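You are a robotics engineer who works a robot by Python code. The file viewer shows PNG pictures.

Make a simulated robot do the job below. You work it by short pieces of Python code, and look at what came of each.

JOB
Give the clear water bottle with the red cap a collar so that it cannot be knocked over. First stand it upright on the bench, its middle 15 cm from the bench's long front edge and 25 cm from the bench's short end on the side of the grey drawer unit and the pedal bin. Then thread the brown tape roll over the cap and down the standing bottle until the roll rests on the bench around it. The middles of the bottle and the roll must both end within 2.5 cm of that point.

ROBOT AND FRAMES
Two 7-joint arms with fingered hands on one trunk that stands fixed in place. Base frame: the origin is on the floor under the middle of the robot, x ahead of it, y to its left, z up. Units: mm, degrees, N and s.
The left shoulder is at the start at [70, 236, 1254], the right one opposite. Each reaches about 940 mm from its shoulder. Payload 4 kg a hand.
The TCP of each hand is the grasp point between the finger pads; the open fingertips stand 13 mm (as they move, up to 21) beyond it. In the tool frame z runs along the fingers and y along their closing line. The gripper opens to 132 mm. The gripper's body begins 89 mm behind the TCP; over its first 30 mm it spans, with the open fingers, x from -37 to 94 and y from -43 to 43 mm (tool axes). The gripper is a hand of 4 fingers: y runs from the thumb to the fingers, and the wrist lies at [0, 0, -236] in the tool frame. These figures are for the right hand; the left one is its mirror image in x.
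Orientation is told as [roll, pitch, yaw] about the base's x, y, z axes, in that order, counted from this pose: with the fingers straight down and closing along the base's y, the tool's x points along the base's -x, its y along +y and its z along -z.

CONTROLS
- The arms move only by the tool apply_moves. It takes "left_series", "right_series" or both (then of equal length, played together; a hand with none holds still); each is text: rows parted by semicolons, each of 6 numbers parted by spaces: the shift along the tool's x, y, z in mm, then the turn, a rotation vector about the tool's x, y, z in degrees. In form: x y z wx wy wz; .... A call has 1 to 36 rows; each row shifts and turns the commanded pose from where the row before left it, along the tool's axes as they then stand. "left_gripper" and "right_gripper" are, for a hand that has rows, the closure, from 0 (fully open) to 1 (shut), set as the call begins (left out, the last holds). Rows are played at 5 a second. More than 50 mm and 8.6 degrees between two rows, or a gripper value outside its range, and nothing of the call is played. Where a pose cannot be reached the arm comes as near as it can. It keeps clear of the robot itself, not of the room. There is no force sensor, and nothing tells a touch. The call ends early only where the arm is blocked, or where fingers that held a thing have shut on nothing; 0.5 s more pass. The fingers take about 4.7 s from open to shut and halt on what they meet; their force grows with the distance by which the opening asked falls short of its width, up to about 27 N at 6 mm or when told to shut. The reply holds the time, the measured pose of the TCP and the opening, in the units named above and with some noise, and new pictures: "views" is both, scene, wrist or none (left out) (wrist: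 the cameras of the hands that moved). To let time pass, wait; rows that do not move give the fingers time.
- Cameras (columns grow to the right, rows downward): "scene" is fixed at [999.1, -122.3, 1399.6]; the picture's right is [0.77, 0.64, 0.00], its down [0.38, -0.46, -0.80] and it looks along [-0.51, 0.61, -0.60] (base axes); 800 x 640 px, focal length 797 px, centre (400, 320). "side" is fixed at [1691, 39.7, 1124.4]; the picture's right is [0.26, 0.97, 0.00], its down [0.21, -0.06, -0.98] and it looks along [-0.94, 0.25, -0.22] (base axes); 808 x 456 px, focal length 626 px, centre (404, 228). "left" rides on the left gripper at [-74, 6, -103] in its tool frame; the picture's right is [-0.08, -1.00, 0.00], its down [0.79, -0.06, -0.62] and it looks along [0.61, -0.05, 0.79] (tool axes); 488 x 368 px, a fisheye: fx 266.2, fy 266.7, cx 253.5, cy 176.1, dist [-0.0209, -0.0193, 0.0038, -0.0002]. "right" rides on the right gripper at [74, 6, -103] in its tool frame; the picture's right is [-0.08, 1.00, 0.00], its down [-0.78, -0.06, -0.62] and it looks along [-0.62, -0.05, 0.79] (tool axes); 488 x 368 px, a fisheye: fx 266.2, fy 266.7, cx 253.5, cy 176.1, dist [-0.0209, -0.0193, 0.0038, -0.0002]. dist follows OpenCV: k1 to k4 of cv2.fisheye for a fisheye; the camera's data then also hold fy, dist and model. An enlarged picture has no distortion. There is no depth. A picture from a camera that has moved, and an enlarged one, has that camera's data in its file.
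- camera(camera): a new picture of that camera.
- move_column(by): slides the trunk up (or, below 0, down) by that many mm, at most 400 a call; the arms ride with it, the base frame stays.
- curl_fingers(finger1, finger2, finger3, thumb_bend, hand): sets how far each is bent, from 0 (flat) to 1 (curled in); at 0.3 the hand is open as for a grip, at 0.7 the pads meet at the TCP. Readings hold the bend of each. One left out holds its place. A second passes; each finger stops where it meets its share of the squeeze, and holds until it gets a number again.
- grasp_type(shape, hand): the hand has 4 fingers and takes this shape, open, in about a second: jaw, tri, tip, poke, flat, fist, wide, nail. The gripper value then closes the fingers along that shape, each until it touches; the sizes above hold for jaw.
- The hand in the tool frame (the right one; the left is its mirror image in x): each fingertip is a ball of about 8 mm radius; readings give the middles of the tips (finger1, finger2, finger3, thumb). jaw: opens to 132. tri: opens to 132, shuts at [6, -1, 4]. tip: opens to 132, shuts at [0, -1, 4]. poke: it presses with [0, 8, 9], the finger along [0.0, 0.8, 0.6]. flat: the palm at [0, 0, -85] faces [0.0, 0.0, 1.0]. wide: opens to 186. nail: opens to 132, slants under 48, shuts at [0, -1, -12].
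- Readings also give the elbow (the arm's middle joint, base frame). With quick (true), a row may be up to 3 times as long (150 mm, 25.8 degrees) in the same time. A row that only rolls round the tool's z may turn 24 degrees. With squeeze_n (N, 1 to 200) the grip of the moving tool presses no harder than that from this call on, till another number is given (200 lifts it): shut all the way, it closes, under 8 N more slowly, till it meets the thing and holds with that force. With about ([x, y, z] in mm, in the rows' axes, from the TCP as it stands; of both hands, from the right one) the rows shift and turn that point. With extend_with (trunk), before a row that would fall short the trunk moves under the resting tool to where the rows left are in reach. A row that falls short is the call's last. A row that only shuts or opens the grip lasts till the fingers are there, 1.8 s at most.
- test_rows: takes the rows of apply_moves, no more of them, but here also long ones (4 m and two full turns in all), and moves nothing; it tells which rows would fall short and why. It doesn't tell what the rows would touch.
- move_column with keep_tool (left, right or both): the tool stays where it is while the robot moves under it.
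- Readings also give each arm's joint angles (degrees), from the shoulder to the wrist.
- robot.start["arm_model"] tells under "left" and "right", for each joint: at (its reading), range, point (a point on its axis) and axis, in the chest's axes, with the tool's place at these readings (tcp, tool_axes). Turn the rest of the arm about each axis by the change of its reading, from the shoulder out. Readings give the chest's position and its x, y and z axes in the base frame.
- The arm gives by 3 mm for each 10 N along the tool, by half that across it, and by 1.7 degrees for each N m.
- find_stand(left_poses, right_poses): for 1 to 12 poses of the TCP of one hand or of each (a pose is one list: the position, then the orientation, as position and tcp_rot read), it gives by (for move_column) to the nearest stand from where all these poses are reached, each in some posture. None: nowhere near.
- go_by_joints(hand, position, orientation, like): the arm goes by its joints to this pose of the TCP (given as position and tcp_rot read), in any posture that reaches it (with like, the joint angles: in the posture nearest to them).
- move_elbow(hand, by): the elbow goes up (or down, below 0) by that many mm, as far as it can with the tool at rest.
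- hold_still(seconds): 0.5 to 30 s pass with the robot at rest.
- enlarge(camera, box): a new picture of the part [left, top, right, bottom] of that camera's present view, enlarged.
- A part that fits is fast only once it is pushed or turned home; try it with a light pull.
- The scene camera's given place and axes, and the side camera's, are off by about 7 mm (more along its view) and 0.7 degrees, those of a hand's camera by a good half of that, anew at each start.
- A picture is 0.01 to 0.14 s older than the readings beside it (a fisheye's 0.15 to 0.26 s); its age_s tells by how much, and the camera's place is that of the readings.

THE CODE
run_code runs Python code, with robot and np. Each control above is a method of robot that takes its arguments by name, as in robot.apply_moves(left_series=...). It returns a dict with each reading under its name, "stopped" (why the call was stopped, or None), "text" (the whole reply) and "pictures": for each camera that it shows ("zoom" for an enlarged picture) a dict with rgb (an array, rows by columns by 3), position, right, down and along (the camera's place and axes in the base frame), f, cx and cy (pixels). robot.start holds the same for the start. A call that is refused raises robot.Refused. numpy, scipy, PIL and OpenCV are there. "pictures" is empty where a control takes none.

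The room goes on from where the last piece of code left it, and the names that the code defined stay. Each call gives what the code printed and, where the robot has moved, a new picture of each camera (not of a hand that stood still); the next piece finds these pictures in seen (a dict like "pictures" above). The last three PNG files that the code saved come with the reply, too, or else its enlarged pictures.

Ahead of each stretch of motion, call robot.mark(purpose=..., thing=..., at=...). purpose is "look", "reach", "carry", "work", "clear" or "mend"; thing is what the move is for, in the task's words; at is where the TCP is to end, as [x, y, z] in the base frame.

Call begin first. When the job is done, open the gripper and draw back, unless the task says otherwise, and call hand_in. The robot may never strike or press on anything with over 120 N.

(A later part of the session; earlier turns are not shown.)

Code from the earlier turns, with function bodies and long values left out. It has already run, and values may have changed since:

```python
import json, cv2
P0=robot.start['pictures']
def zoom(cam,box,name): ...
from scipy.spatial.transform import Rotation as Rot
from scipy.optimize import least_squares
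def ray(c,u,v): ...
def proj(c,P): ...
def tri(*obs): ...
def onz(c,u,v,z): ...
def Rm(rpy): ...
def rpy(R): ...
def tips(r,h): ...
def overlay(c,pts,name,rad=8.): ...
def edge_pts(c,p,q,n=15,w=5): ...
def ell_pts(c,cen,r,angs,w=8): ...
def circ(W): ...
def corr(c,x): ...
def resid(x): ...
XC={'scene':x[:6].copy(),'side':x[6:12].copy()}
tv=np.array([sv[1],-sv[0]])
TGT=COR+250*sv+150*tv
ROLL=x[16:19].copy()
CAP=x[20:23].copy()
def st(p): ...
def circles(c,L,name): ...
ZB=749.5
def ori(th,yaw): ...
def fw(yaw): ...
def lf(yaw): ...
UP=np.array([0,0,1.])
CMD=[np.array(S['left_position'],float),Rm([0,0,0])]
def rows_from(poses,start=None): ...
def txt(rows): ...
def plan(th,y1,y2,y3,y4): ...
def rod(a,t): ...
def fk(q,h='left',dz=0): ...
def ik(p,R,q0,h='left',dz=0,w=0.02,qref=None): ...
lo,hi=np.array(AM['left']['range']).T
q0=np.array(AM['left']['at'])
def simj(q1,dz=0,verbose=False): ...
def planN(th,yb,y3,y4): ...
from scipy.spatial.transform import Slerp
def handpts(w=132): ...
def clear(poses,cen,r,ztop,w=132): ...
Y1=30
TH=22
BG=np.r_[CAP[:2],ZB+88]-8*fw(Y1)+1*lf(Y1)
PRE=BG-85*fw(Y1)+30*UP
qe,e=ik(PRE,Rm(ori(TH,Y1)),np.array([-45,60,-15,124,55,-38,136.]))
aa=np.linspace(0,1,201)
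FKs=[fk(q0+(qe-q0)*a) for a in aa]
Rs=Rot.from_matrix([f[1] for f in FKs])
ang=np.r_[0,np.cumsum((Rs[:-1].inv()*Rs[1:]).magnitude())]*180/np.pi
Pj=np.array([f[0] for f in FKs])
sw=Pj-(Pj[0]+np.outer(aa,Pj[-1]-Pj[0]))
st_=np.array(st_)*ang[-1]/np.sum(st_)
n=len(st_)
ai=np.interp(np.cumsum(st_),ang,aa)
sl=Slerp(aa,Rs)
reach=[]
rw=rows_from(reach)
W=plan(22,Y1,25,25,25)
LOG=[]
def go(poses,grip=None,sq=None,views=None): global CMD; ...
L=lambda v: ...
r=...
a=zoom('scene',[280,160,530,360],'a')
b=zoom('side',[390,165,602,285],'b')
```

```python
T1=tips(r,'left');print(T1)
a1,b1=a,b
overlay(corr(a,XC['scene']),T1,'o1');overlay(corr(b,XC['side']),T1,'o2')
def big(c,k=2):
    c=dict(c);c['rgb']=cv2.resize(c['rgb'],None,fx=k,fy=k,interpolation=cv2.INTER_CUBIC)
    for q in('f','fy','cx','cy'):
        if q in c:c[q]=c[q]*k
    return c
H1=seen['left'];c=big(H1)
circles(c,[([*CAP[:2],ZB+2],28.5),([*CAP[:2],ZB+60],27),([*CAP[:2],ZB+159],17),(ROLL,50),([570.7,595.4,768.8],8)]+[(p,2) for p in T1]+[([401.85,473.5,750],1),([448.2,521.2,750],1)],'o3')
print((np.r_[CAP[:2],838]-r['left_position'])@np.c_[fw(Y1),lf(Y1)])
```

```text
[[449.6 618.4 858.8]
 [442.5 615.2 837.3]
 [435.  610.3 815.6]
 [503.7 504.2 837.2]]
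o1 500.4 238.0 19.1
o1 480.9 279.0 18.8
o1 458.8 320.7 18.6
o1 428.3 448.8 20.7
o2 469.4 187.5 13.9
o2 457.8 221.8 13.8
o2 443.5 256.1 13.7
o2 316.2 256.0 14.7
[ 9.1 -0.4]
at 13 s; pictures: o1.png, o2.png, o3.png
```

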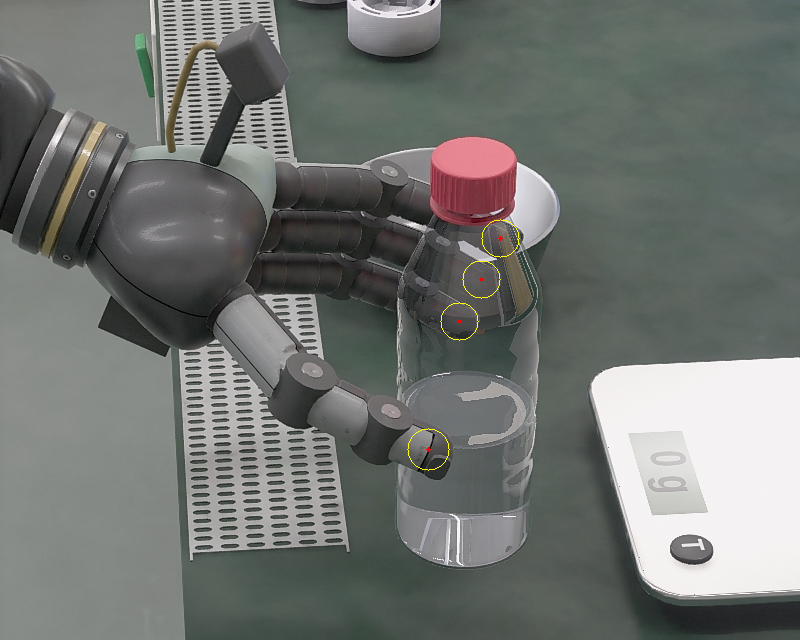

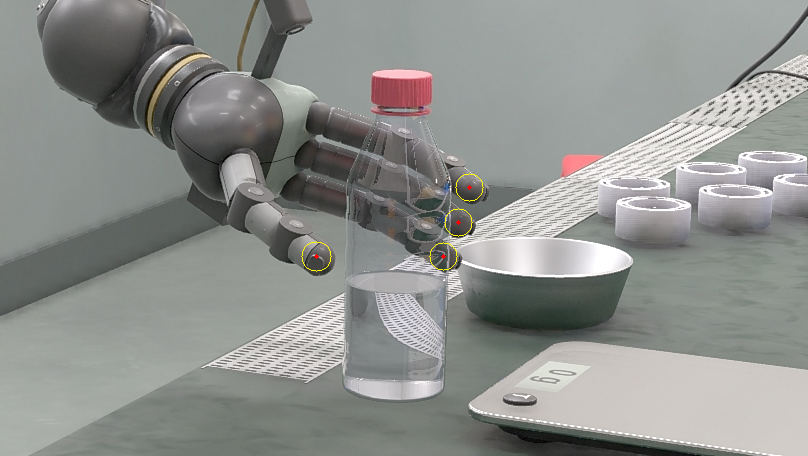

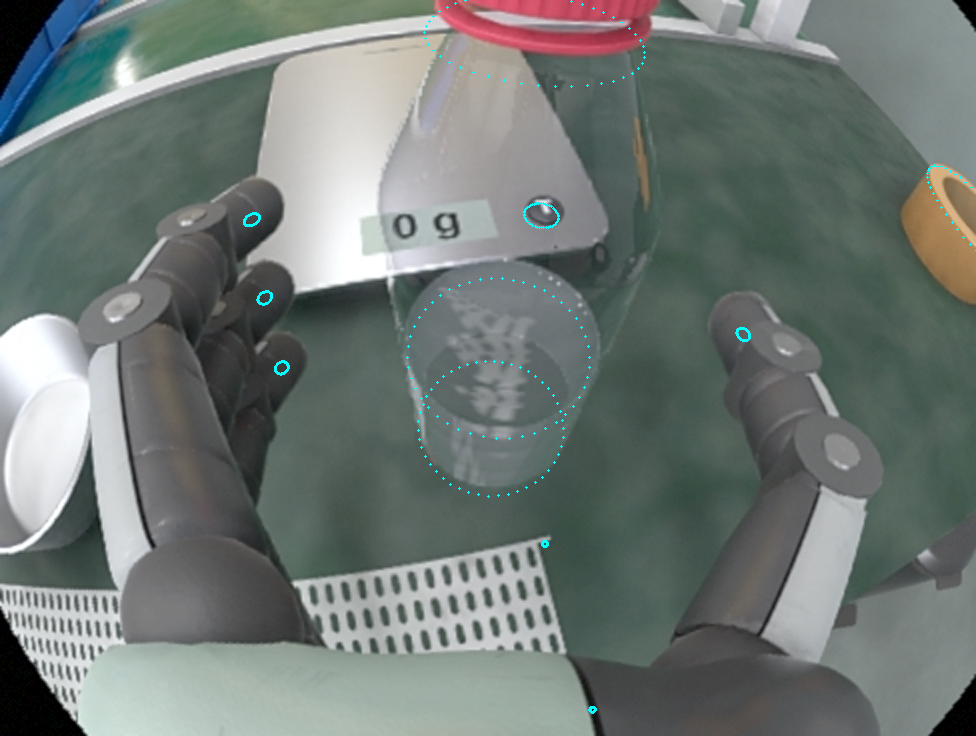

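```python
p,R=CMD;BG2=p+7*fw(Y1)-2*UP
robot.mark(purpose='reach',thing='clear water bottle with the red cap',at=L(BG2))
r=go([(p+(BG2-p)*s,R) for s in(.2,.5,.8,1,1,1,1,1,1,1)],grip=1.0,sq=16)
a=zoom('scene',[330,190,530,350],'a');b=zoom('side',[400,172,591,280],'b')
```

```text
t 15.5 stopped None pos [474.8, 563.0, 836.2] err [-1.  -0.1  0.7] [ 0.1  0.3 -0.3] w 55.1 
  q [0.3, 79.9, -64.1, 109.2, 55.7, -44.0, 162.5] elbow [85.0, 570.7, 1162.9] chest [4.0, 2.2, 1253.8] 
  tips [[-22.9, 32.3, 5.4], [-0.4, 32.8, 4.6], [23.0, 32.3, 4.6], [-0.3, -39.1, 2.7]] [0.56, 0.55, 0.55, 0.51]
a (640, 800, 3) 3189.0 280.0 520.0
b (456, 808, 3) 2644.9 17.7 236.4
at 15 s; pictures: scene, left, side, a.png, b.png
```

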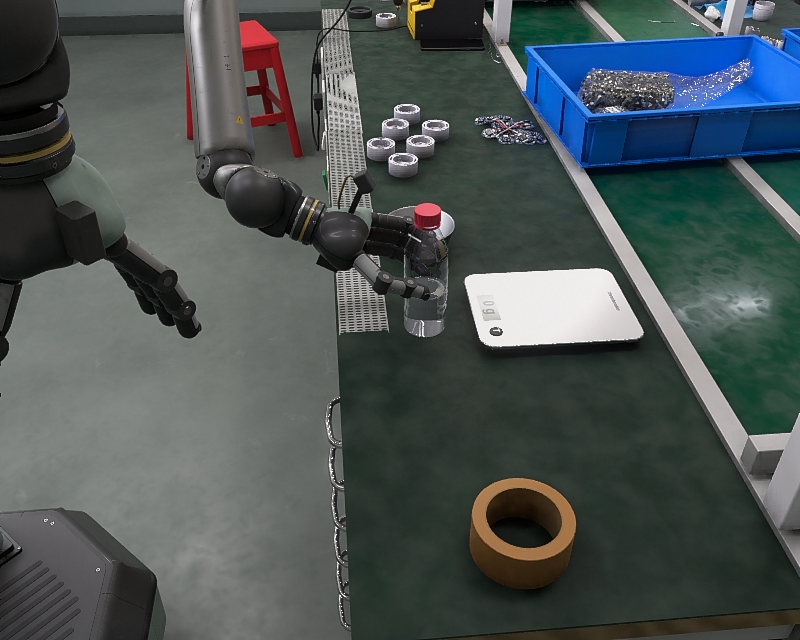

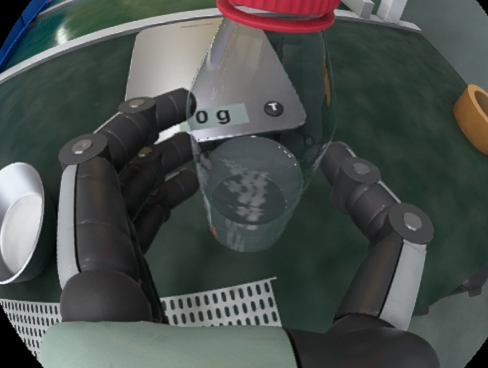

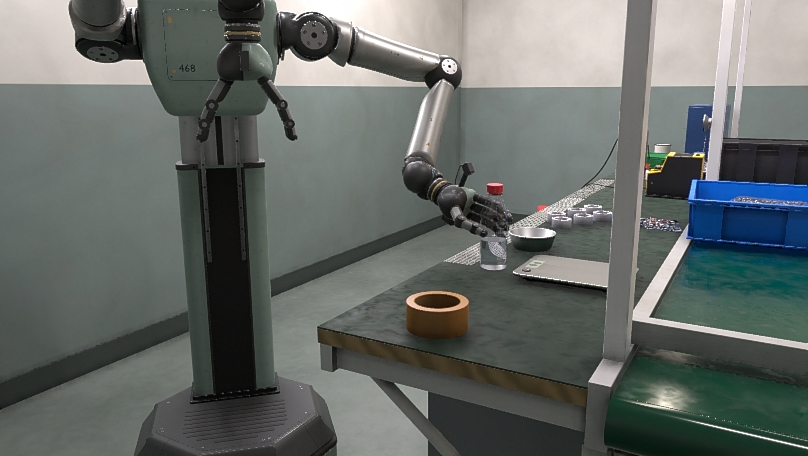

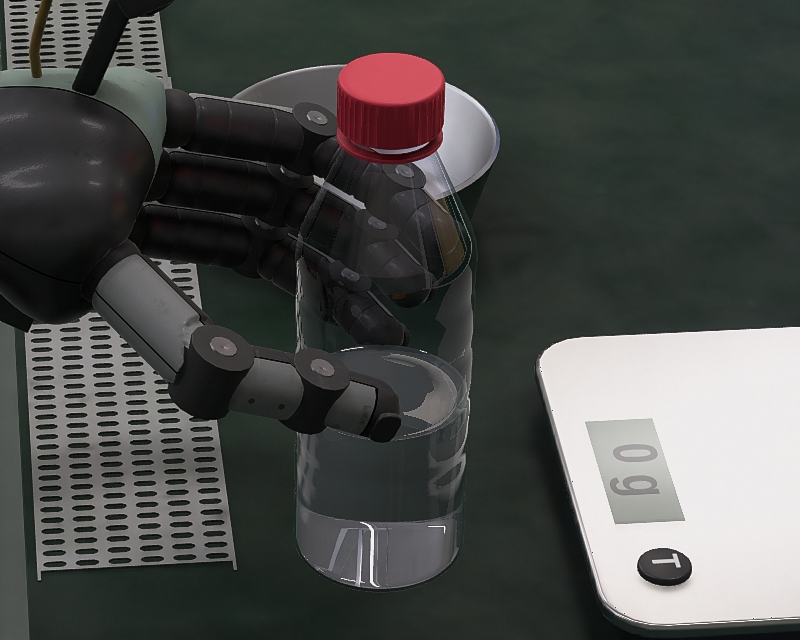

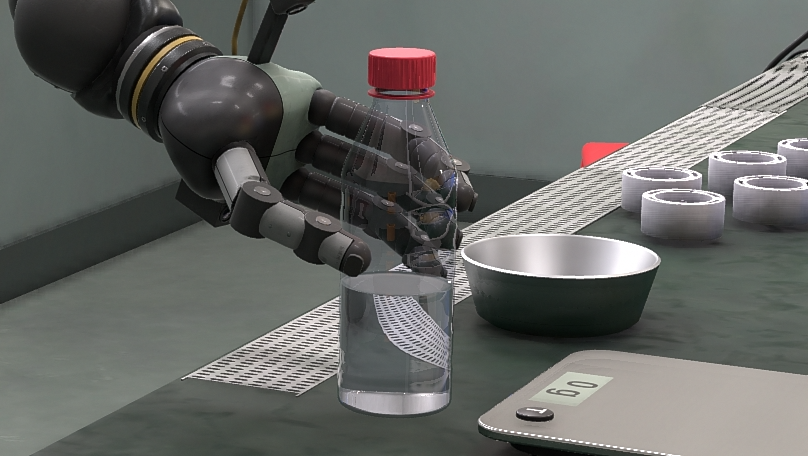

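```python
def path(wps,n,ease=(True,True)):
    # wps: list of (p,rpy) after the present pose; corner-rounded polyline with smooth speed
    P=np.array([CMD[0]]+[w[0] for w in wps]);Rr=Rot.from_matrix([CMD[1]]+[w[1] if np.shape(w[1])==(3,3) else Rm(w[1]) for w in wps])
    V=np.c_[P,np.arange(len(P))]
    for _ in range(4):
        if len(V)<3: break
        N=[V[0]]
        for i in range(len(V)-1):
            if i>0:N.append(.75*V[i]+.25*V[i+1])
            if i<len(V)-2:N.append(.25*V[i]+.75*V[i+1])
        N.append(V[-1]);V=np.array(N)
    d=np.r_[0,np.cumsum(np.linalg.norm(np.diff(V[:,:3],axis=0),axis=1))]
    u=np.arange(1,n+1)/n;s=(3*u**2-2*u**3)*d[-1];sl=Slerp(np.arange(len(P)),Rr)
    return [(np.array([np.interp(x,d,V[:,k]) for k in range(3)]),sl(min(np.interp(x,d,V[:,3]),len(P)-1)).as_matrix()) for x in s]
Y2=25
off=Rot.from_euler('z',Y2-Y1,degrees=True).apply(CMD[0]-np.r_[CAP[:2],CMD[0][2]])
BT=np.r_[TGT,CMD[0][2]-0.5]+off
P=path([(CMD[0]+40*UP+[2,-4,0],ori(TH,Y1)),((CMD[0]+BT)/2+48*UP-np.r_[8*tv,0],ori(TH,27.5)),(BT+40*UP,ori(TH,Y2)),(BT,ori(TH,Y2))],20)
t=robot.test_rows(left_series=txt(rows_from(P+[(p,Rm(o)) for p,o in plan(22,30,25,25,25)[5:]])))['text'];print(t)
if t.startswith('every row'):
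    robot.mark(purpose='carry',thing='clear water bottle with the red cap',at=L(BT))
    r=go(P)
    a=zoom('scene',[360,250,600,442],'a');b=zoom('side',[350,180,562,300],'b')
    BL=[([*TGT,CAP[2]],16.5),([*TGT,ZB+2],28.5)]
    circles(corr(a,XC['scene']),BL,'a');circles(corr(b,XC['side']),BL,'b')
```

```text
every row is in reach
left fingertips at the last pose, as now bent (base frame): [[638.0, 467.0, 808.0], [630.0, 465.0, 787.0], [622.0, 460.0, 766.0], [659.0, 398.0, 788.0]]
t 19.8 stopped None pos [645.0, 437.2, 836.3] err [-0.3  1.1  1.3] [-0.4 -0.1  0.1] w 50.3 
  q [20.2, 54.8, -58.6, 96.9, 38.6, -49.1, 149.6] elbow [164.4, 504.5, 1049.4] chest [4.4, 2.5, 1254.8] 
  tips [[-23.1, 28.8, 5.7], [0.3, 30.4, 6.0], [22.8, 31.3, 5.0], [-0.8, -37.8, 3.5]] [0.57, 0.56, 0.56, 0.53]
a (640, 800, 3) 2657.5 133.3 233.3
b (456, 808, 3) 2380.4 206.4 182.4
at 20 s; pictures: scene, left, side, a.png, b.png
```

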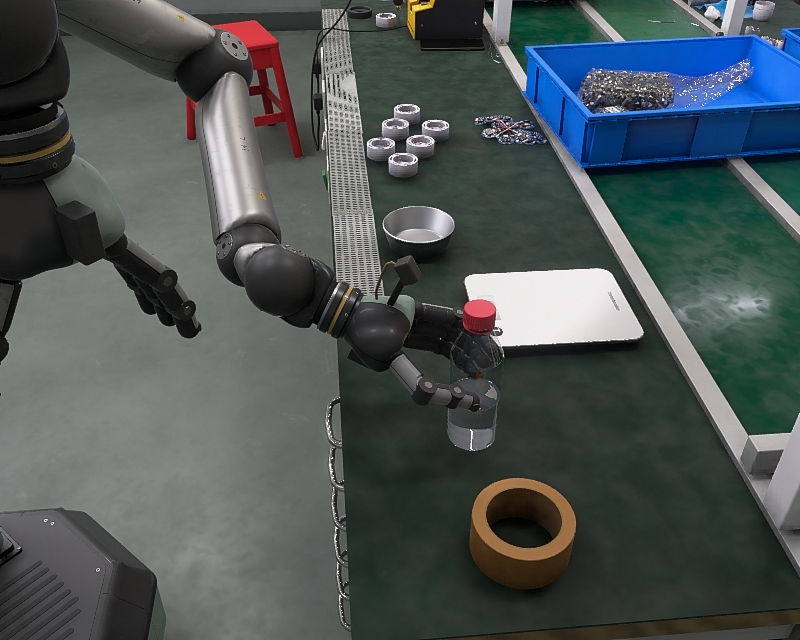

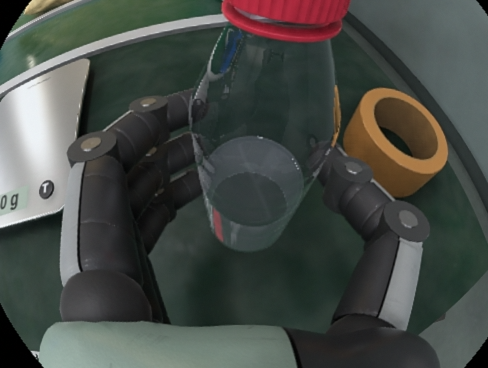

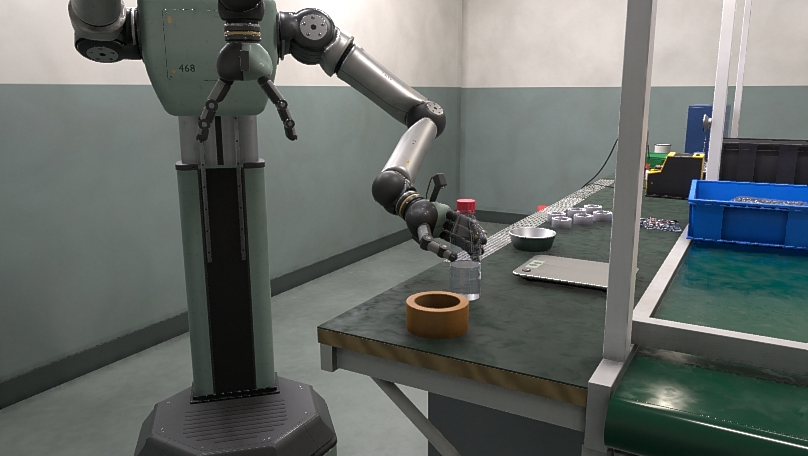

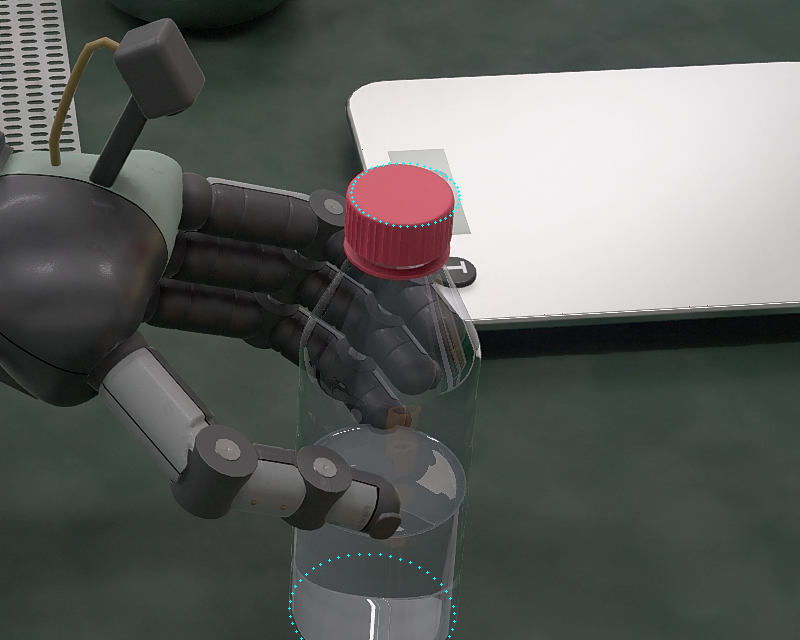

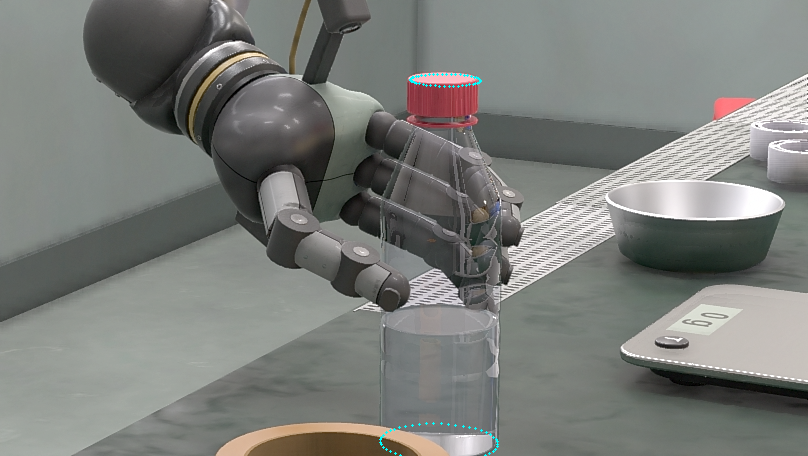

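```python
Y3=25
RG=np.r_[ROLL[:2],ZB+38]+1.5*lf(Y3)
p,R=CMD;o=ori(TH,Y3);f_,l_=fw(Y3),lf(Y3)
print((RG-p)@np.c_[f_,l_,UP])
dl=(RG-p)@l_
Pm=path([(p-55*f_,o),(p-82*f_-8*l_,o),(p-82*f_+(dl+20)*l_-10*UP,o),(p-50*f_+dl*l_-18*UP,o),(RG-40*f_+9*UP,o),(RG,o)],24)
Prel=[(p,R)]*5+Pm
print(clear(Prel[:14],TGT,29,931,80));print(clear(Prel,TGT,29,931,110));print(clear(Prel,TGT,29,931,132));print(clear(Prel,ROLL,50,794,132))
rw=rows_from(Prel);print(np.linalg.norm(rw[:,:3],axis=1))
print(robot.test_rows(left_series=txt(rw))['text'])
```

```text
[  76.6 -140.7  -47.5]
[10.2 10.2 10.2 10.2 10.2  9.8  9.1  9.2 11.4 14.8 21.5 29.9 27.3 24.5]
[24.2 24.2 24.2 24.2 24.2 24.2 24.  24.5 26.8 29.9 35.8 42.5 37.3 30.8 28.  30.7 37.8 45.1 42.9 39.3 37.3 35.7 35.7 37.6 40.6 43.  44.9 46.  46.4]
[26.4 26.4 26.4 26.4 26.4 28.1 32.9 35.4 38.2 41.5 47.1 53.2 46.8 38.3 32.7 31.8 35.5 39.9 35.2 29.6 27.7 27.1 27.3 29.1 32.8 36.8 39.9 41.7 42.3]
[ 53.8  53.8  53.8  53.8  53.8  54.8  57.9  63.1  70.7  80.5  92.3 104.5 105.1 102.4 100.5 100.1 100.4  98.2  85.   68.9  53.4  39.6  28.7  21.   16.4  13.8
  11.8  10.9  10.2]
[ 0.   0.   0.   0.   0.   1.8  5.1  8.2 11.  13.4 15.5 17.2 18.6 20.1 21.  21.6 21.9 21.8 21.3 21.  20.1 18.9 17.4 15.5 13.4 11.   8.2  5.1  1.8]
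every row is in reach
left fingertips at the last pose, as now bent (base frame): [[772.0, 373.0, 808.0], [764.0, 371.0, 787.0], [756.0, 367.0, 766.0], [791.0, 308.0, 788.0]]
at 20 s; pictures: scene, side
```

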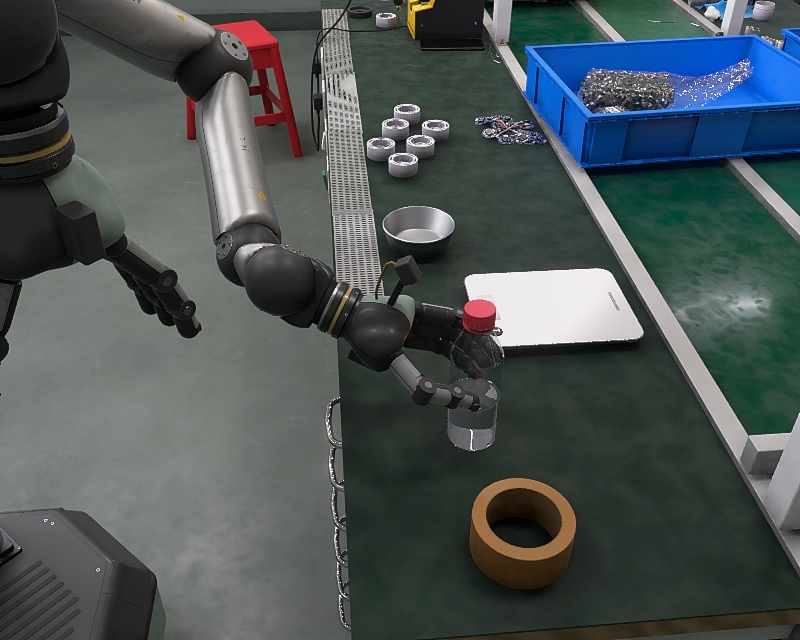

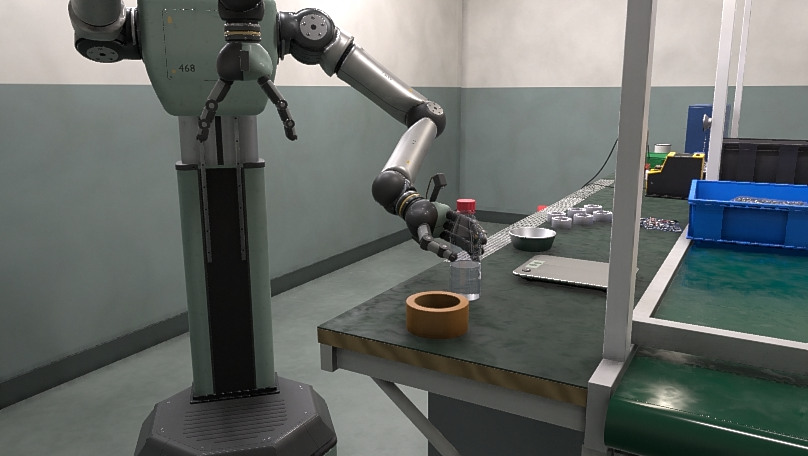

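```python
robot.mark(purpose='clear',thing='clear water bottle with the red cap',at=L(CMD[0]))
r=go([(CMD[0],CMD[1])]*2,grip=0.0)
if r['left_width']>72:
    robot.mark(purpose='reach',thing='brown tape roll',at=L(RG))
    r=go(Pm)
a=zoom('scene',[380,410,630,610],'a');b=zoom('side',[330,250,521,358],'b')
T2=tips(r,'left');print(T2)
overlay(corr(a,XC['scene']),T2,'a');overlay(corr(b,XC['side']),T2,'b')
```

```text
t 22.3 stopped None pos [644.7, 437.3, 836.0] err [-0.6  1.2  1. ] [-0.5  0.1  0.1] w 131.0 
  q [20.1, 54.9, -58.6, 96.9, 38.6, -49.1, 149.6] elbow [164.4, 504.5, 1049.4] chest [4.3, 2.5, 1254.7] 
  tips [[-23.5, 74.0, 5.5], [0.1, 74.0, 5.0], [23.2, 74.2, 4.7], [0.4, -75.9, 3.2]] [0.3, 0.3, 0.3, 0.3]
t 28.0 stopped None pos [773.0, 341.8, 789.8] err [-1.2  0.9  2.3] [ 0.2 -0.1 -0. ] w 131.0 
  q [33.0, 25.9, -56.6, 62.8, 34.4, -40.4, 142.6] elbow [260.6, 366.3, 993.2] chest [6.3, 1.0, 1254.5] 
  tips [[-23.5, 74.0, 5.5], [0.1, 74.0, 5.0], [23.2, 74.2, 4.7], [0.4, -75.9, 3.2]] [0.3, 0.3, 0.3, 0.3]
a (640, 800, 3) 2551.2 64.0 -288.0
b (456, 808, 3) 2644.9 313.2 -92.9
[[754.3 414.7 809.8]
 [745.9 410.8 788. ]
 [737.8 407.3 766.7]
 [807.6 274.2 788. ]]
a 537.9 134.2 24.9
a 501.9 175.3 24.5
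a 468.5 213.9 24.0
a 429.9 557.2 28.4
b 619.3 143.0 20.3
b 601.4 190.0 20.1
b 584.8 235.1 19.9
b 309.1 274.4 22.0
at 28 s; pictures: scene, left, side, a.png, b.png
```

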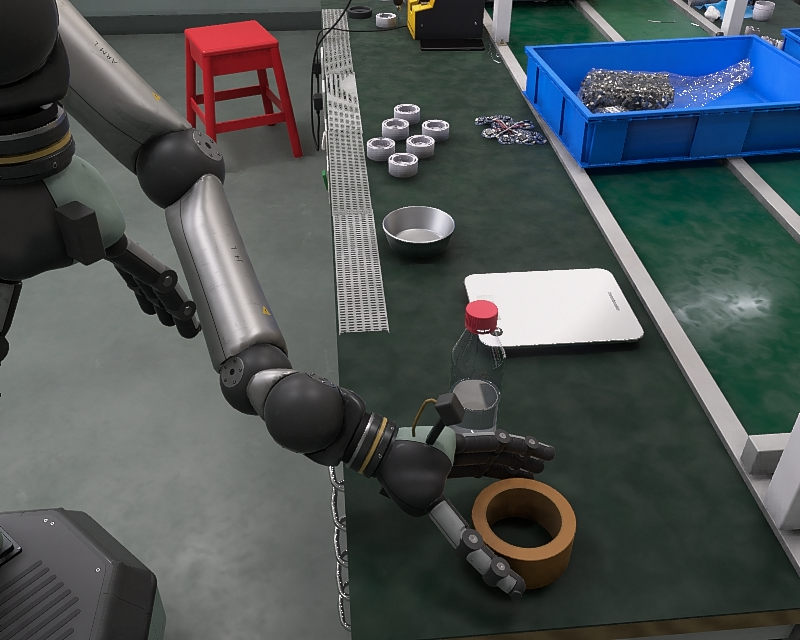

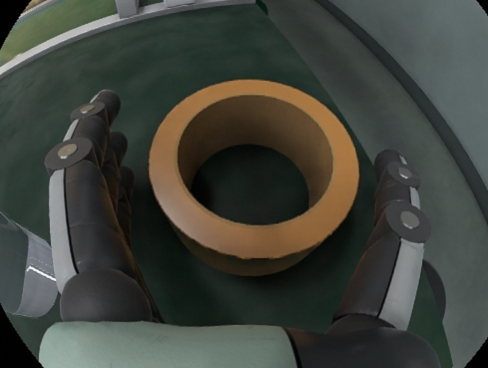

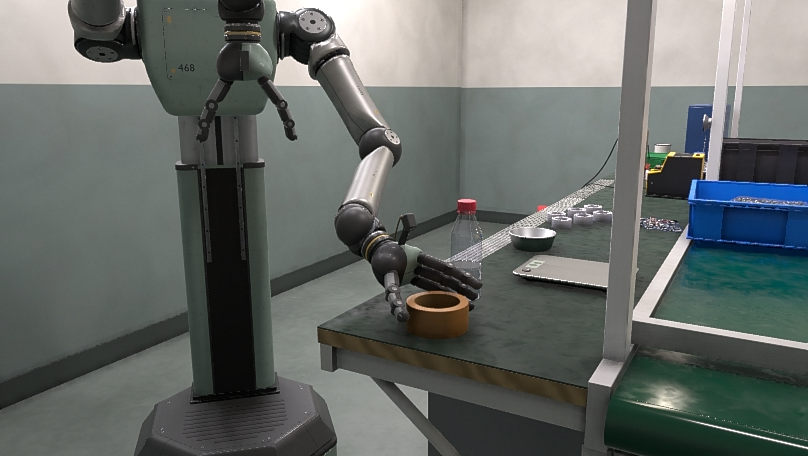

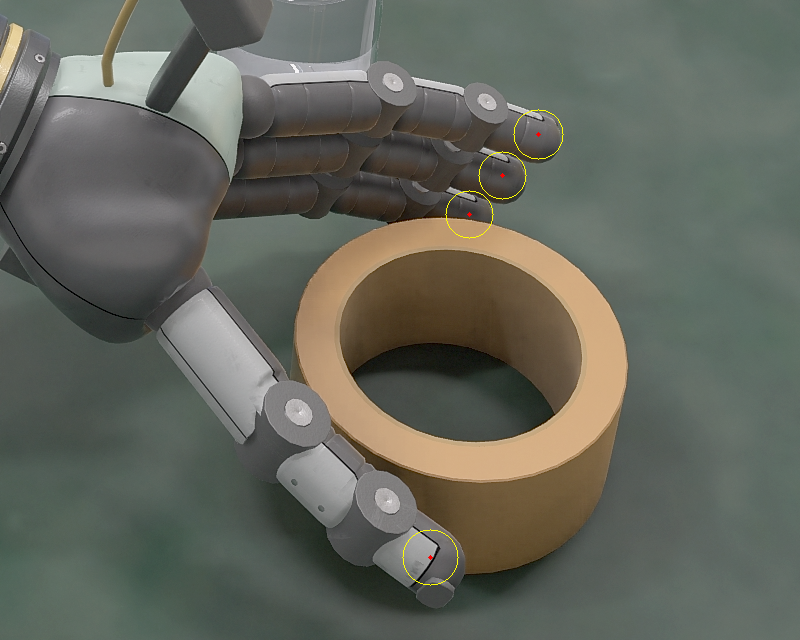

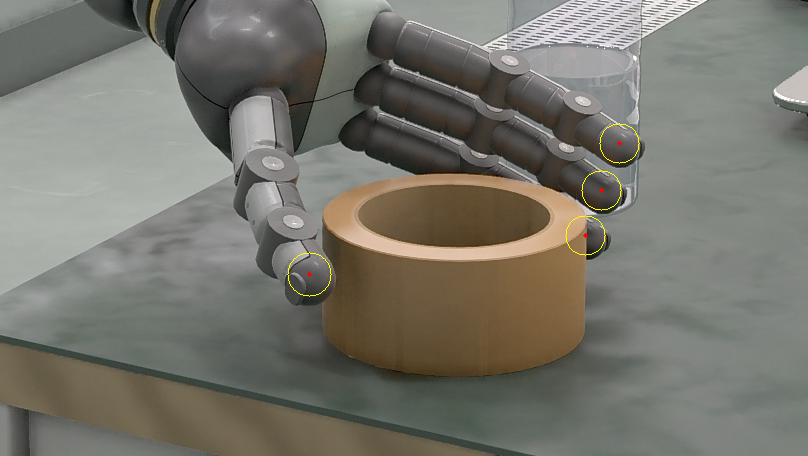

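```python
H2=seen['left'];r2=r
p,R=CMD;RG2=p+1*fw(Y3)-3.5*UP
robot.mark(purpose='reach',thing='brown tape roll',at=L(RG2))
r=go([(p+(RG2-p)*s,R) for s in(.6,1,1,1,1,1,1,1)],grip=0.32,sq=16)
a=zoom('scene',[380,410,630,610],'a');b=zoom('side',[330,250,521,358],'b')
RL=[(ROLL,36.3),([*ROLL[:2],ZB],50)]
circles(corr(a,XC['scene']),RL,'a');circles(corr(b,XC['side']),RL,'b')
```

```text
t 30.1 stopped None pos [774.6, 342.0, 785.8] err [-0.5  0.7  1.8] [0.2 0.1 0.1] w 87.8 
  q [33.1, 25.5, -56.5, 61.7, 34.3, -39.7, 142.8] elbow [264.6, 360.5, 989.1] chest [6.3, 0.8, 1254.5] 
  tips [[-22.7, 44.2, 6.0], [0.4, 54.2, 5.6], [22.7, 53.6, 4.2], [-0.2, -58.1, 3.9]] [0.48, 0.42, 0.42, 0.42]
a (640, 800, 3) 2551.2 64.0 -288.0
b (456, 808, 3) 2644.9 313.2 -92.9
at 30 s; pictures: scene, left, side, a.png, b.png
```

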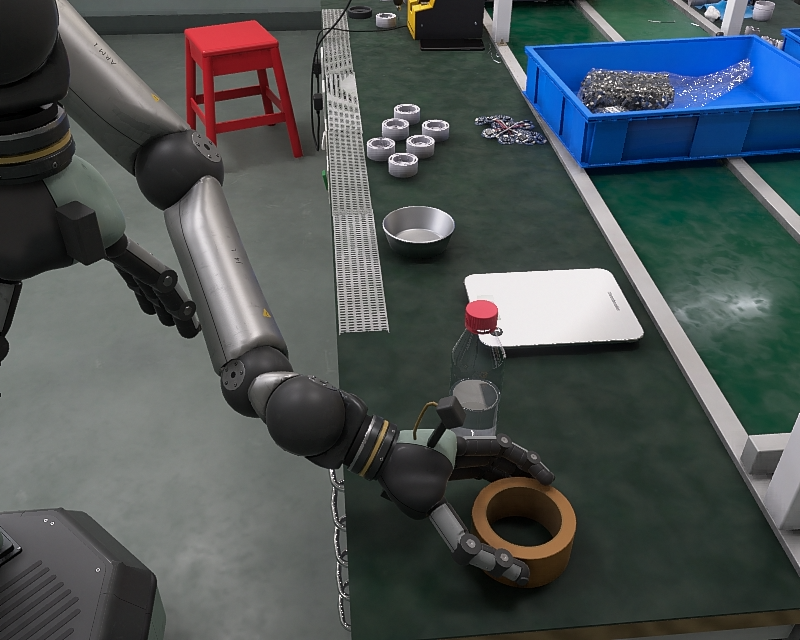

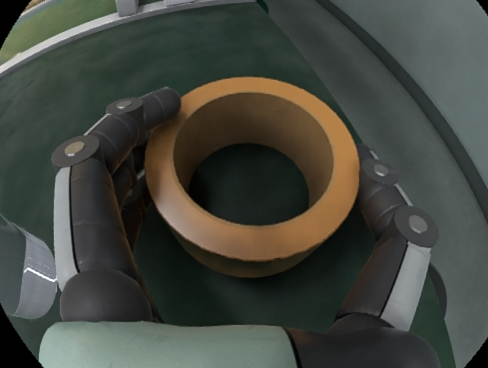

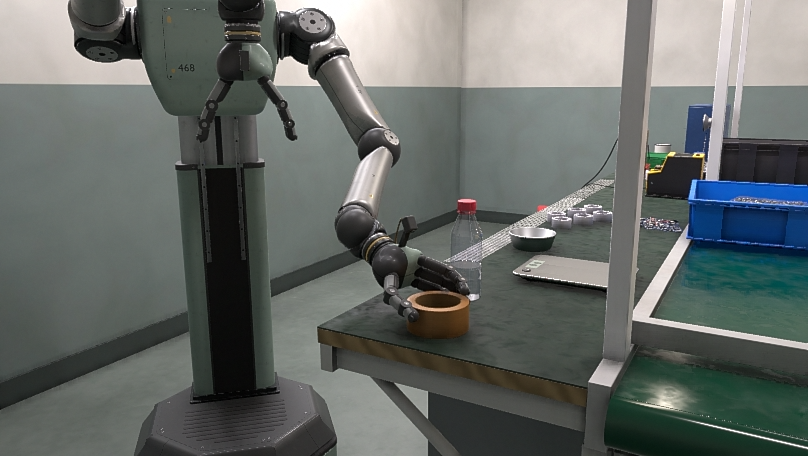

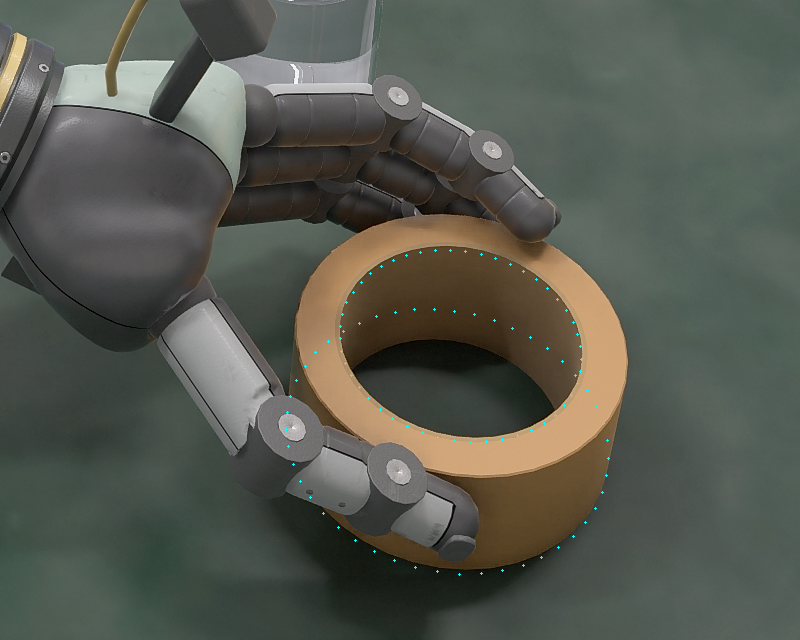

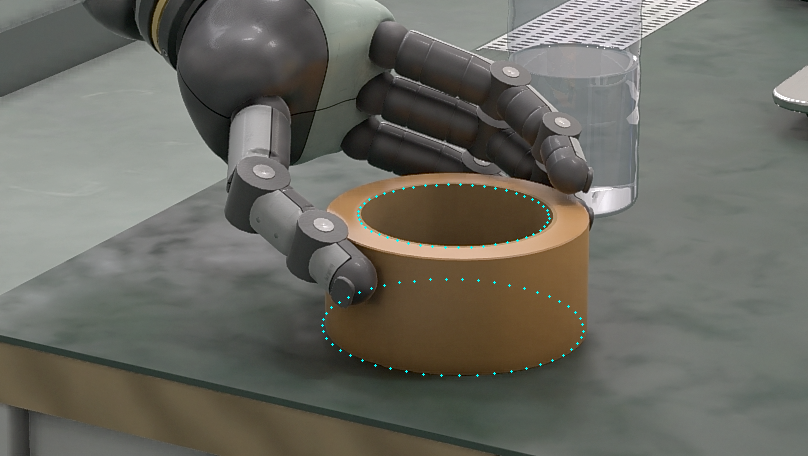

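```python
rG=r;HG=seen['left'];ZG=CMD[0][2]
def cap_fit(guess):
    obs=[]
    for n in('scene','side'):
        u,v=proj(corr(P0[n],XC[n]),np.array(guess)-[0,0,10])[0]
        w,h=(70,56) if n=='scene' else (70,39.5)
        c=corr(robot.enlarge(camera=n,box=[int(u-w),int(v-h),int(u+w),int(v+h)])['pictures']['zoom'],XC[n])
        im=c['rgb'].astype(float);m=(im[...,0]>2.0*im[...,1])&(im[...,0]>55)&(im[...,2]>0.8*im[...,1])
        m=cv2.morphologyEx(m.astype(np.uint8),cv2.MORPH_OPEN,np.ones((3,3)))
        k=max(cv2.findContours(m,cv2.RETR_EXTERNAL,cv2.CHAIN_APPROX_NONE)[0],key=cv2.contourArea)[:,0].astype(float)
        k=k[k[:,1]<k[:,1].min()+0.55*np.ptp(k[:,1])];obs.append((c,k[::4]))
    A_=np.linspace(0,2*np.pi,90);U=np.c_[np.cos(A_),np.sin(A_),0*A_]
    def f(x):
        o=[]
        for c,k in obs:
            pp=proj(c,np.vstack([x[:3]+(x[3]-1)*U,x[:3]+x[3]*U-[0,0,1.5],x[:3]+x[3]*U-[0,0,18]]))
            from scipy.spatial import ConvexHull
            eq=ConvexHull(pp).equations;o+=list((k@eq[:,:2].T+eq[:,2]).max(1))
        return np.array(o)
    s=least_squares(f,np.r_[guess,16.5],loss='soft_l1');return s.x,np.std(s.fun),obs
print(CAP)
cx_,e,obs=cap_fit(np.r_[TGT,930]);print(cx_,e,st(cx_));CAP2=cx_[:3].copy()
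p,R=CMD
dxy=np.r_[CAP2[:2]-(ROLL[:2]+[-0.5,1.0]),0]
OV=p+dxy+198*UP
Pc=path([(p+120*UP,R),(p+222*UP+0.05*dxy,R),(p+218*UP+0.85*dxy,R),(OV,R)],22)
print(clear(Pc,CAP2,29,931,100))
print(np.array([np.hypot(max(0,np.linalg.norm((q-p+ROLL-CAP2)[:2])-79),max(0,q[2]-p[2]+ZB-931)) for q,_ in Pc]))
print(robot.test_rows(left_series=txt(rows_from(Pc+[(OV-198*UP,R)])))['text'])
circles(obs[0][0],[(CAP2,16)],'a');circles(obs[1][0],[(CAP2,16)],'b')
```

```text
[477.2 562.7 930.4]
[644.7 439.6 926.6  16.6] 4.065457167327286 [254.3 151.4]
[52.8 52.8 52.8 52.8 52.7 52.7 52.5 52.  51.2 50.1 54.4 56.6 52.  46.3 40.3 37.3 35.5 33.4 31.6 30.2 29.9 30.1]
[85.2 85.2 85.2 85.2 85.2 85.2 85.  84.5 83.6 82.2 79.7 72.  59.3 46.1 38.4 37.  35.2 32.3 27.5 21.8 17.9 16.5]
every row is in reach
left fingertips at the last pose, as now bent (base frame): [[638.0, 486.0, 804.0], [625.0, 491.0, 783.0], [617.0, 488.0, 762.0], [672.0, 390.0, 784.0]]
at 30 s; pictures: scene, side, a.png, b.png
```

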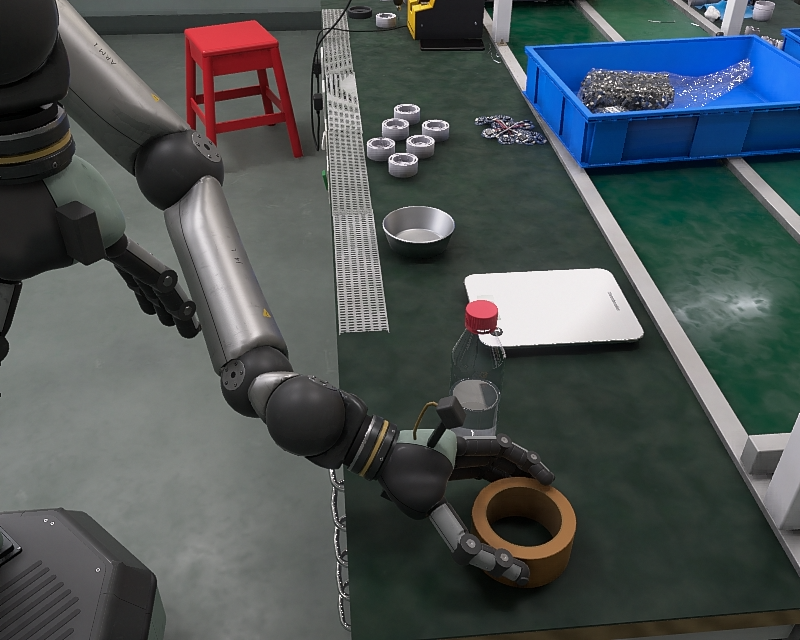

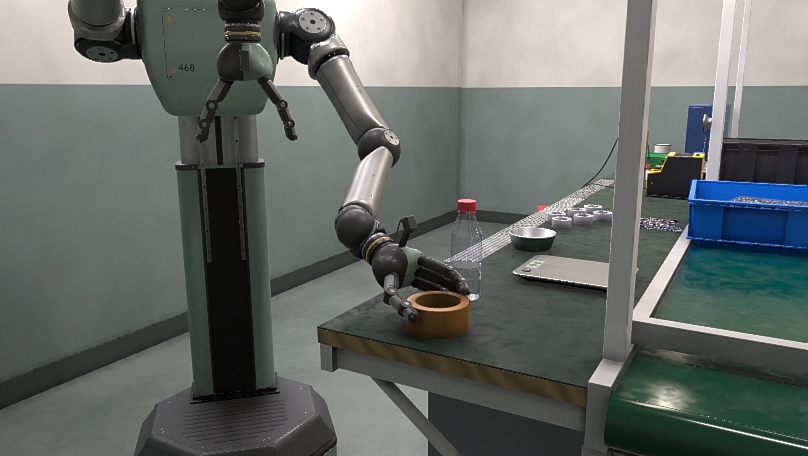

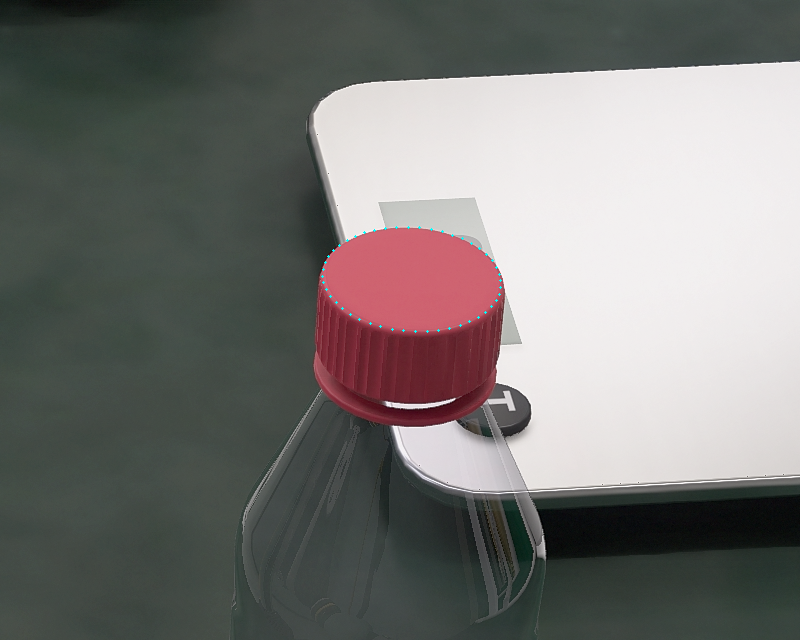

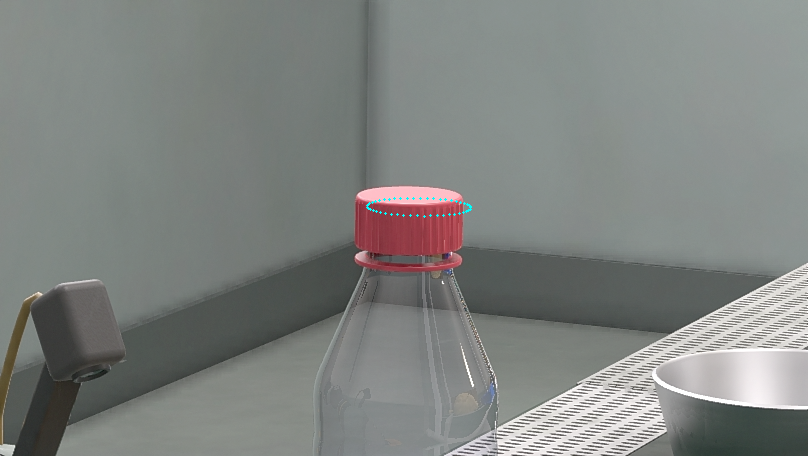

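```python
CAP2,e=tri((obs[0][0],411.5,279),(obs[1][0],409.5,195));print(CAP2,e,st(CAP2))
p,R=CMD
dxy=np.r_[CAP2[:2]-(ROLL[:2]+[-0.5,1.0]),0]
OV=p+dxy+200*UP
Pc=path([(p+120*UP,R),(p+222*UP+0.05*dxy,R),(p+218*UP+0.85*dxy,R),(OV,R)],22)
robot.mark(purpose='carry',thing='brown tape roll',at=L(OV))
r=go(Pc)
a=zoom('scene',[385,200,585,360],'a');b=zoom('side',[385,140,545,230],'b')
RL=[([*CAP2[:2],ROLL[2]+200],36.3),([*CAP2[:2],ZB+200],50)]
ca,cb=corr(a,XC['scene']),corr(b,XC['side'])
circles(ca,RL,'a');circles(cb,RL,'b')
```

```text
[647.7 435.2 930.6] [0.4, 0.4] [249.  150.4]
t 34.9 stopped None pos [646.0, 436.0, 984.3] err [-2.5  0.   0.3] [ 0.2 -0.  -0. ] w 89.2 
  q [10.2, 56.1, -27.4, 115.6, 21.2, -62.4, 142.4] elbow [135.3, 516.0, 1060.9] chest [5.5, 2.2, 1253.9] 
  tips [[-23.0, 49.2, 5.7], [-0.5, 51.9, 5.6], [23.9, 51.8, 5.2], [0.2, -60.9, 2.9]] [0.45, 0.43, 0.43, 0.42]
a (640, 800, 3) 3189.0 60.0 480.0
b (456, 808, 3) 3163.4 95.9 445.1
at 35 s; pictures: scene, left, side, a.png, b.png
```

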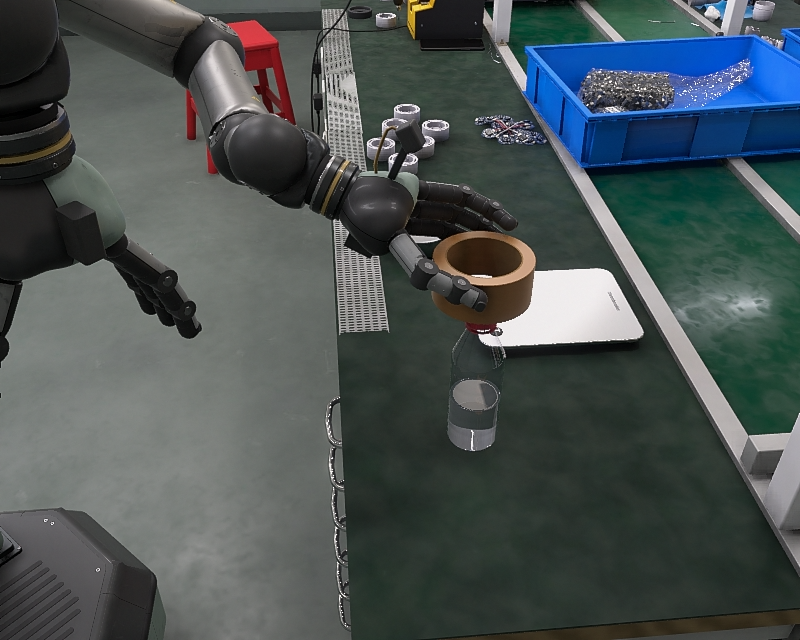

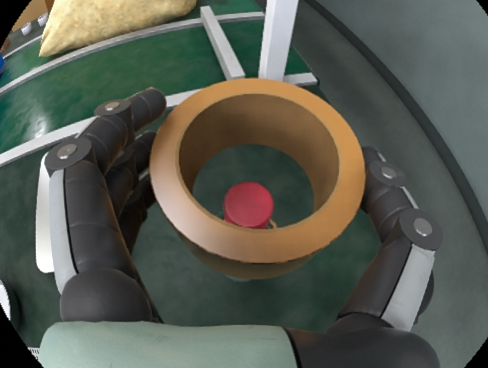

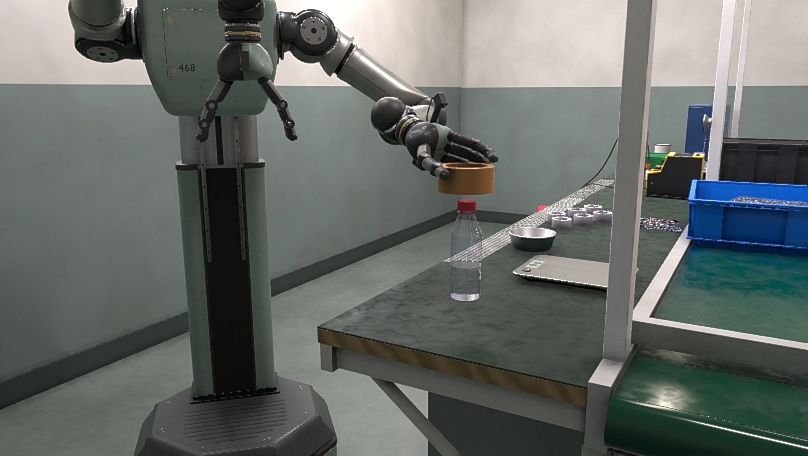

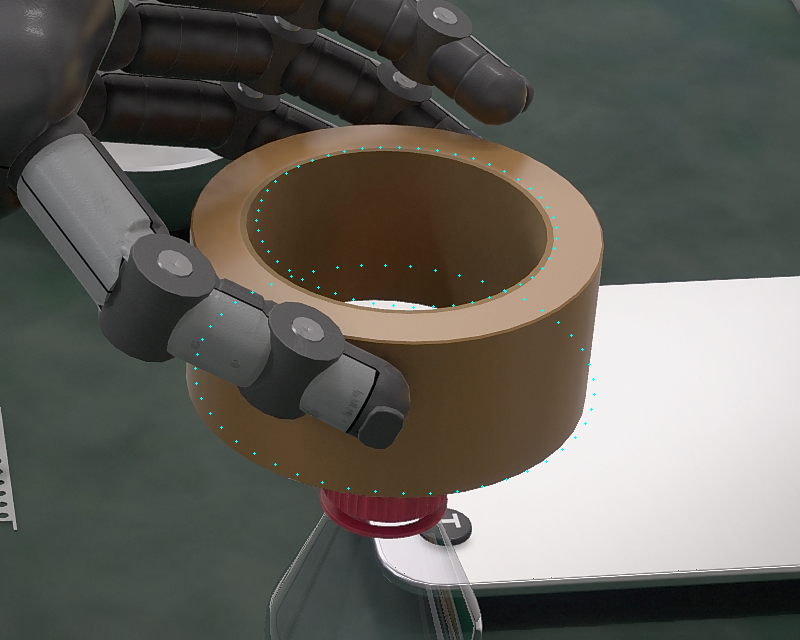

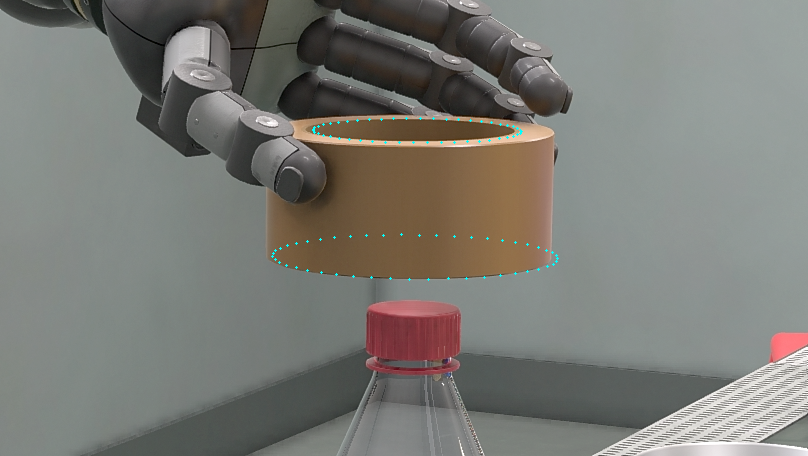

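```python
p,R=CMD;DN=np.r_[p[:2]+[1.1,0.6],ZG-0.3]
n=24;u=np.arange(1,n+1)/n;s=3*u**2-2*u**3
Pd=[(np.r_[p[:2]+(DN-p)[:2]*min(1,x*6),p[2]+(DN[2]-p[2])*x],R) for x in s]
print(clear(Pd,CAP2,29,931,96).min())
t=robot.test_rows(left_series=txt(rows_from(Pd)))['text'];print(t)
if t.startswith('every row'):
    robot.mark(purpose='carry',thing='brown tape roll',at=L(DN))
    r=go(Pd)
a=zoom('scene',[340,280,590,480],'a');b=zoom('side',[340,185,570,315],'b')
RL=[([*TGT,ROLL[2]],36.3),([*TGT,ZB],50),(CAP2,16)]
circles(corr(a,XC['scene']),RL,'a');circles(corr(b,XC['side']),RL,'b')
```

```text
18.586026315094898
every row is in reach
left fingertips at the last pose, as now bent (base frame): [[640.0, 487.0, 804.0], [630.0, 485.0, 783.0], [622.0, 482.0, 762.0], [676.0, 382.0, 784.0]]
t 39.9 stopped None pos [646.5, 436.7, 787.5] err [-3.1  0.1  3.8] [ 0.2 -0.  -0.1] w 89.2 
  q [10.0, 42.8, -43.0, 87.5, 37.5, -38.0, 138.8] elbow [139.2, 457.2, 993.6] chest [5.3, 1.8, 1253.5] 
  tips [[-23.0, 49.2, 5.7], [-0.5, 51.9, 5.6], [23.9, 51.8, 5.2], [0.2, -60.9, 2.9]] [0.45, 0.43, 0.43, 0.42]
a (640, 800, 3) 2551.2 192.0 128.0
b (456, 808, 3) 2197.3 225.1 150.8
at 40 s; pictures: scene, left, side, a.png, b.png
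```

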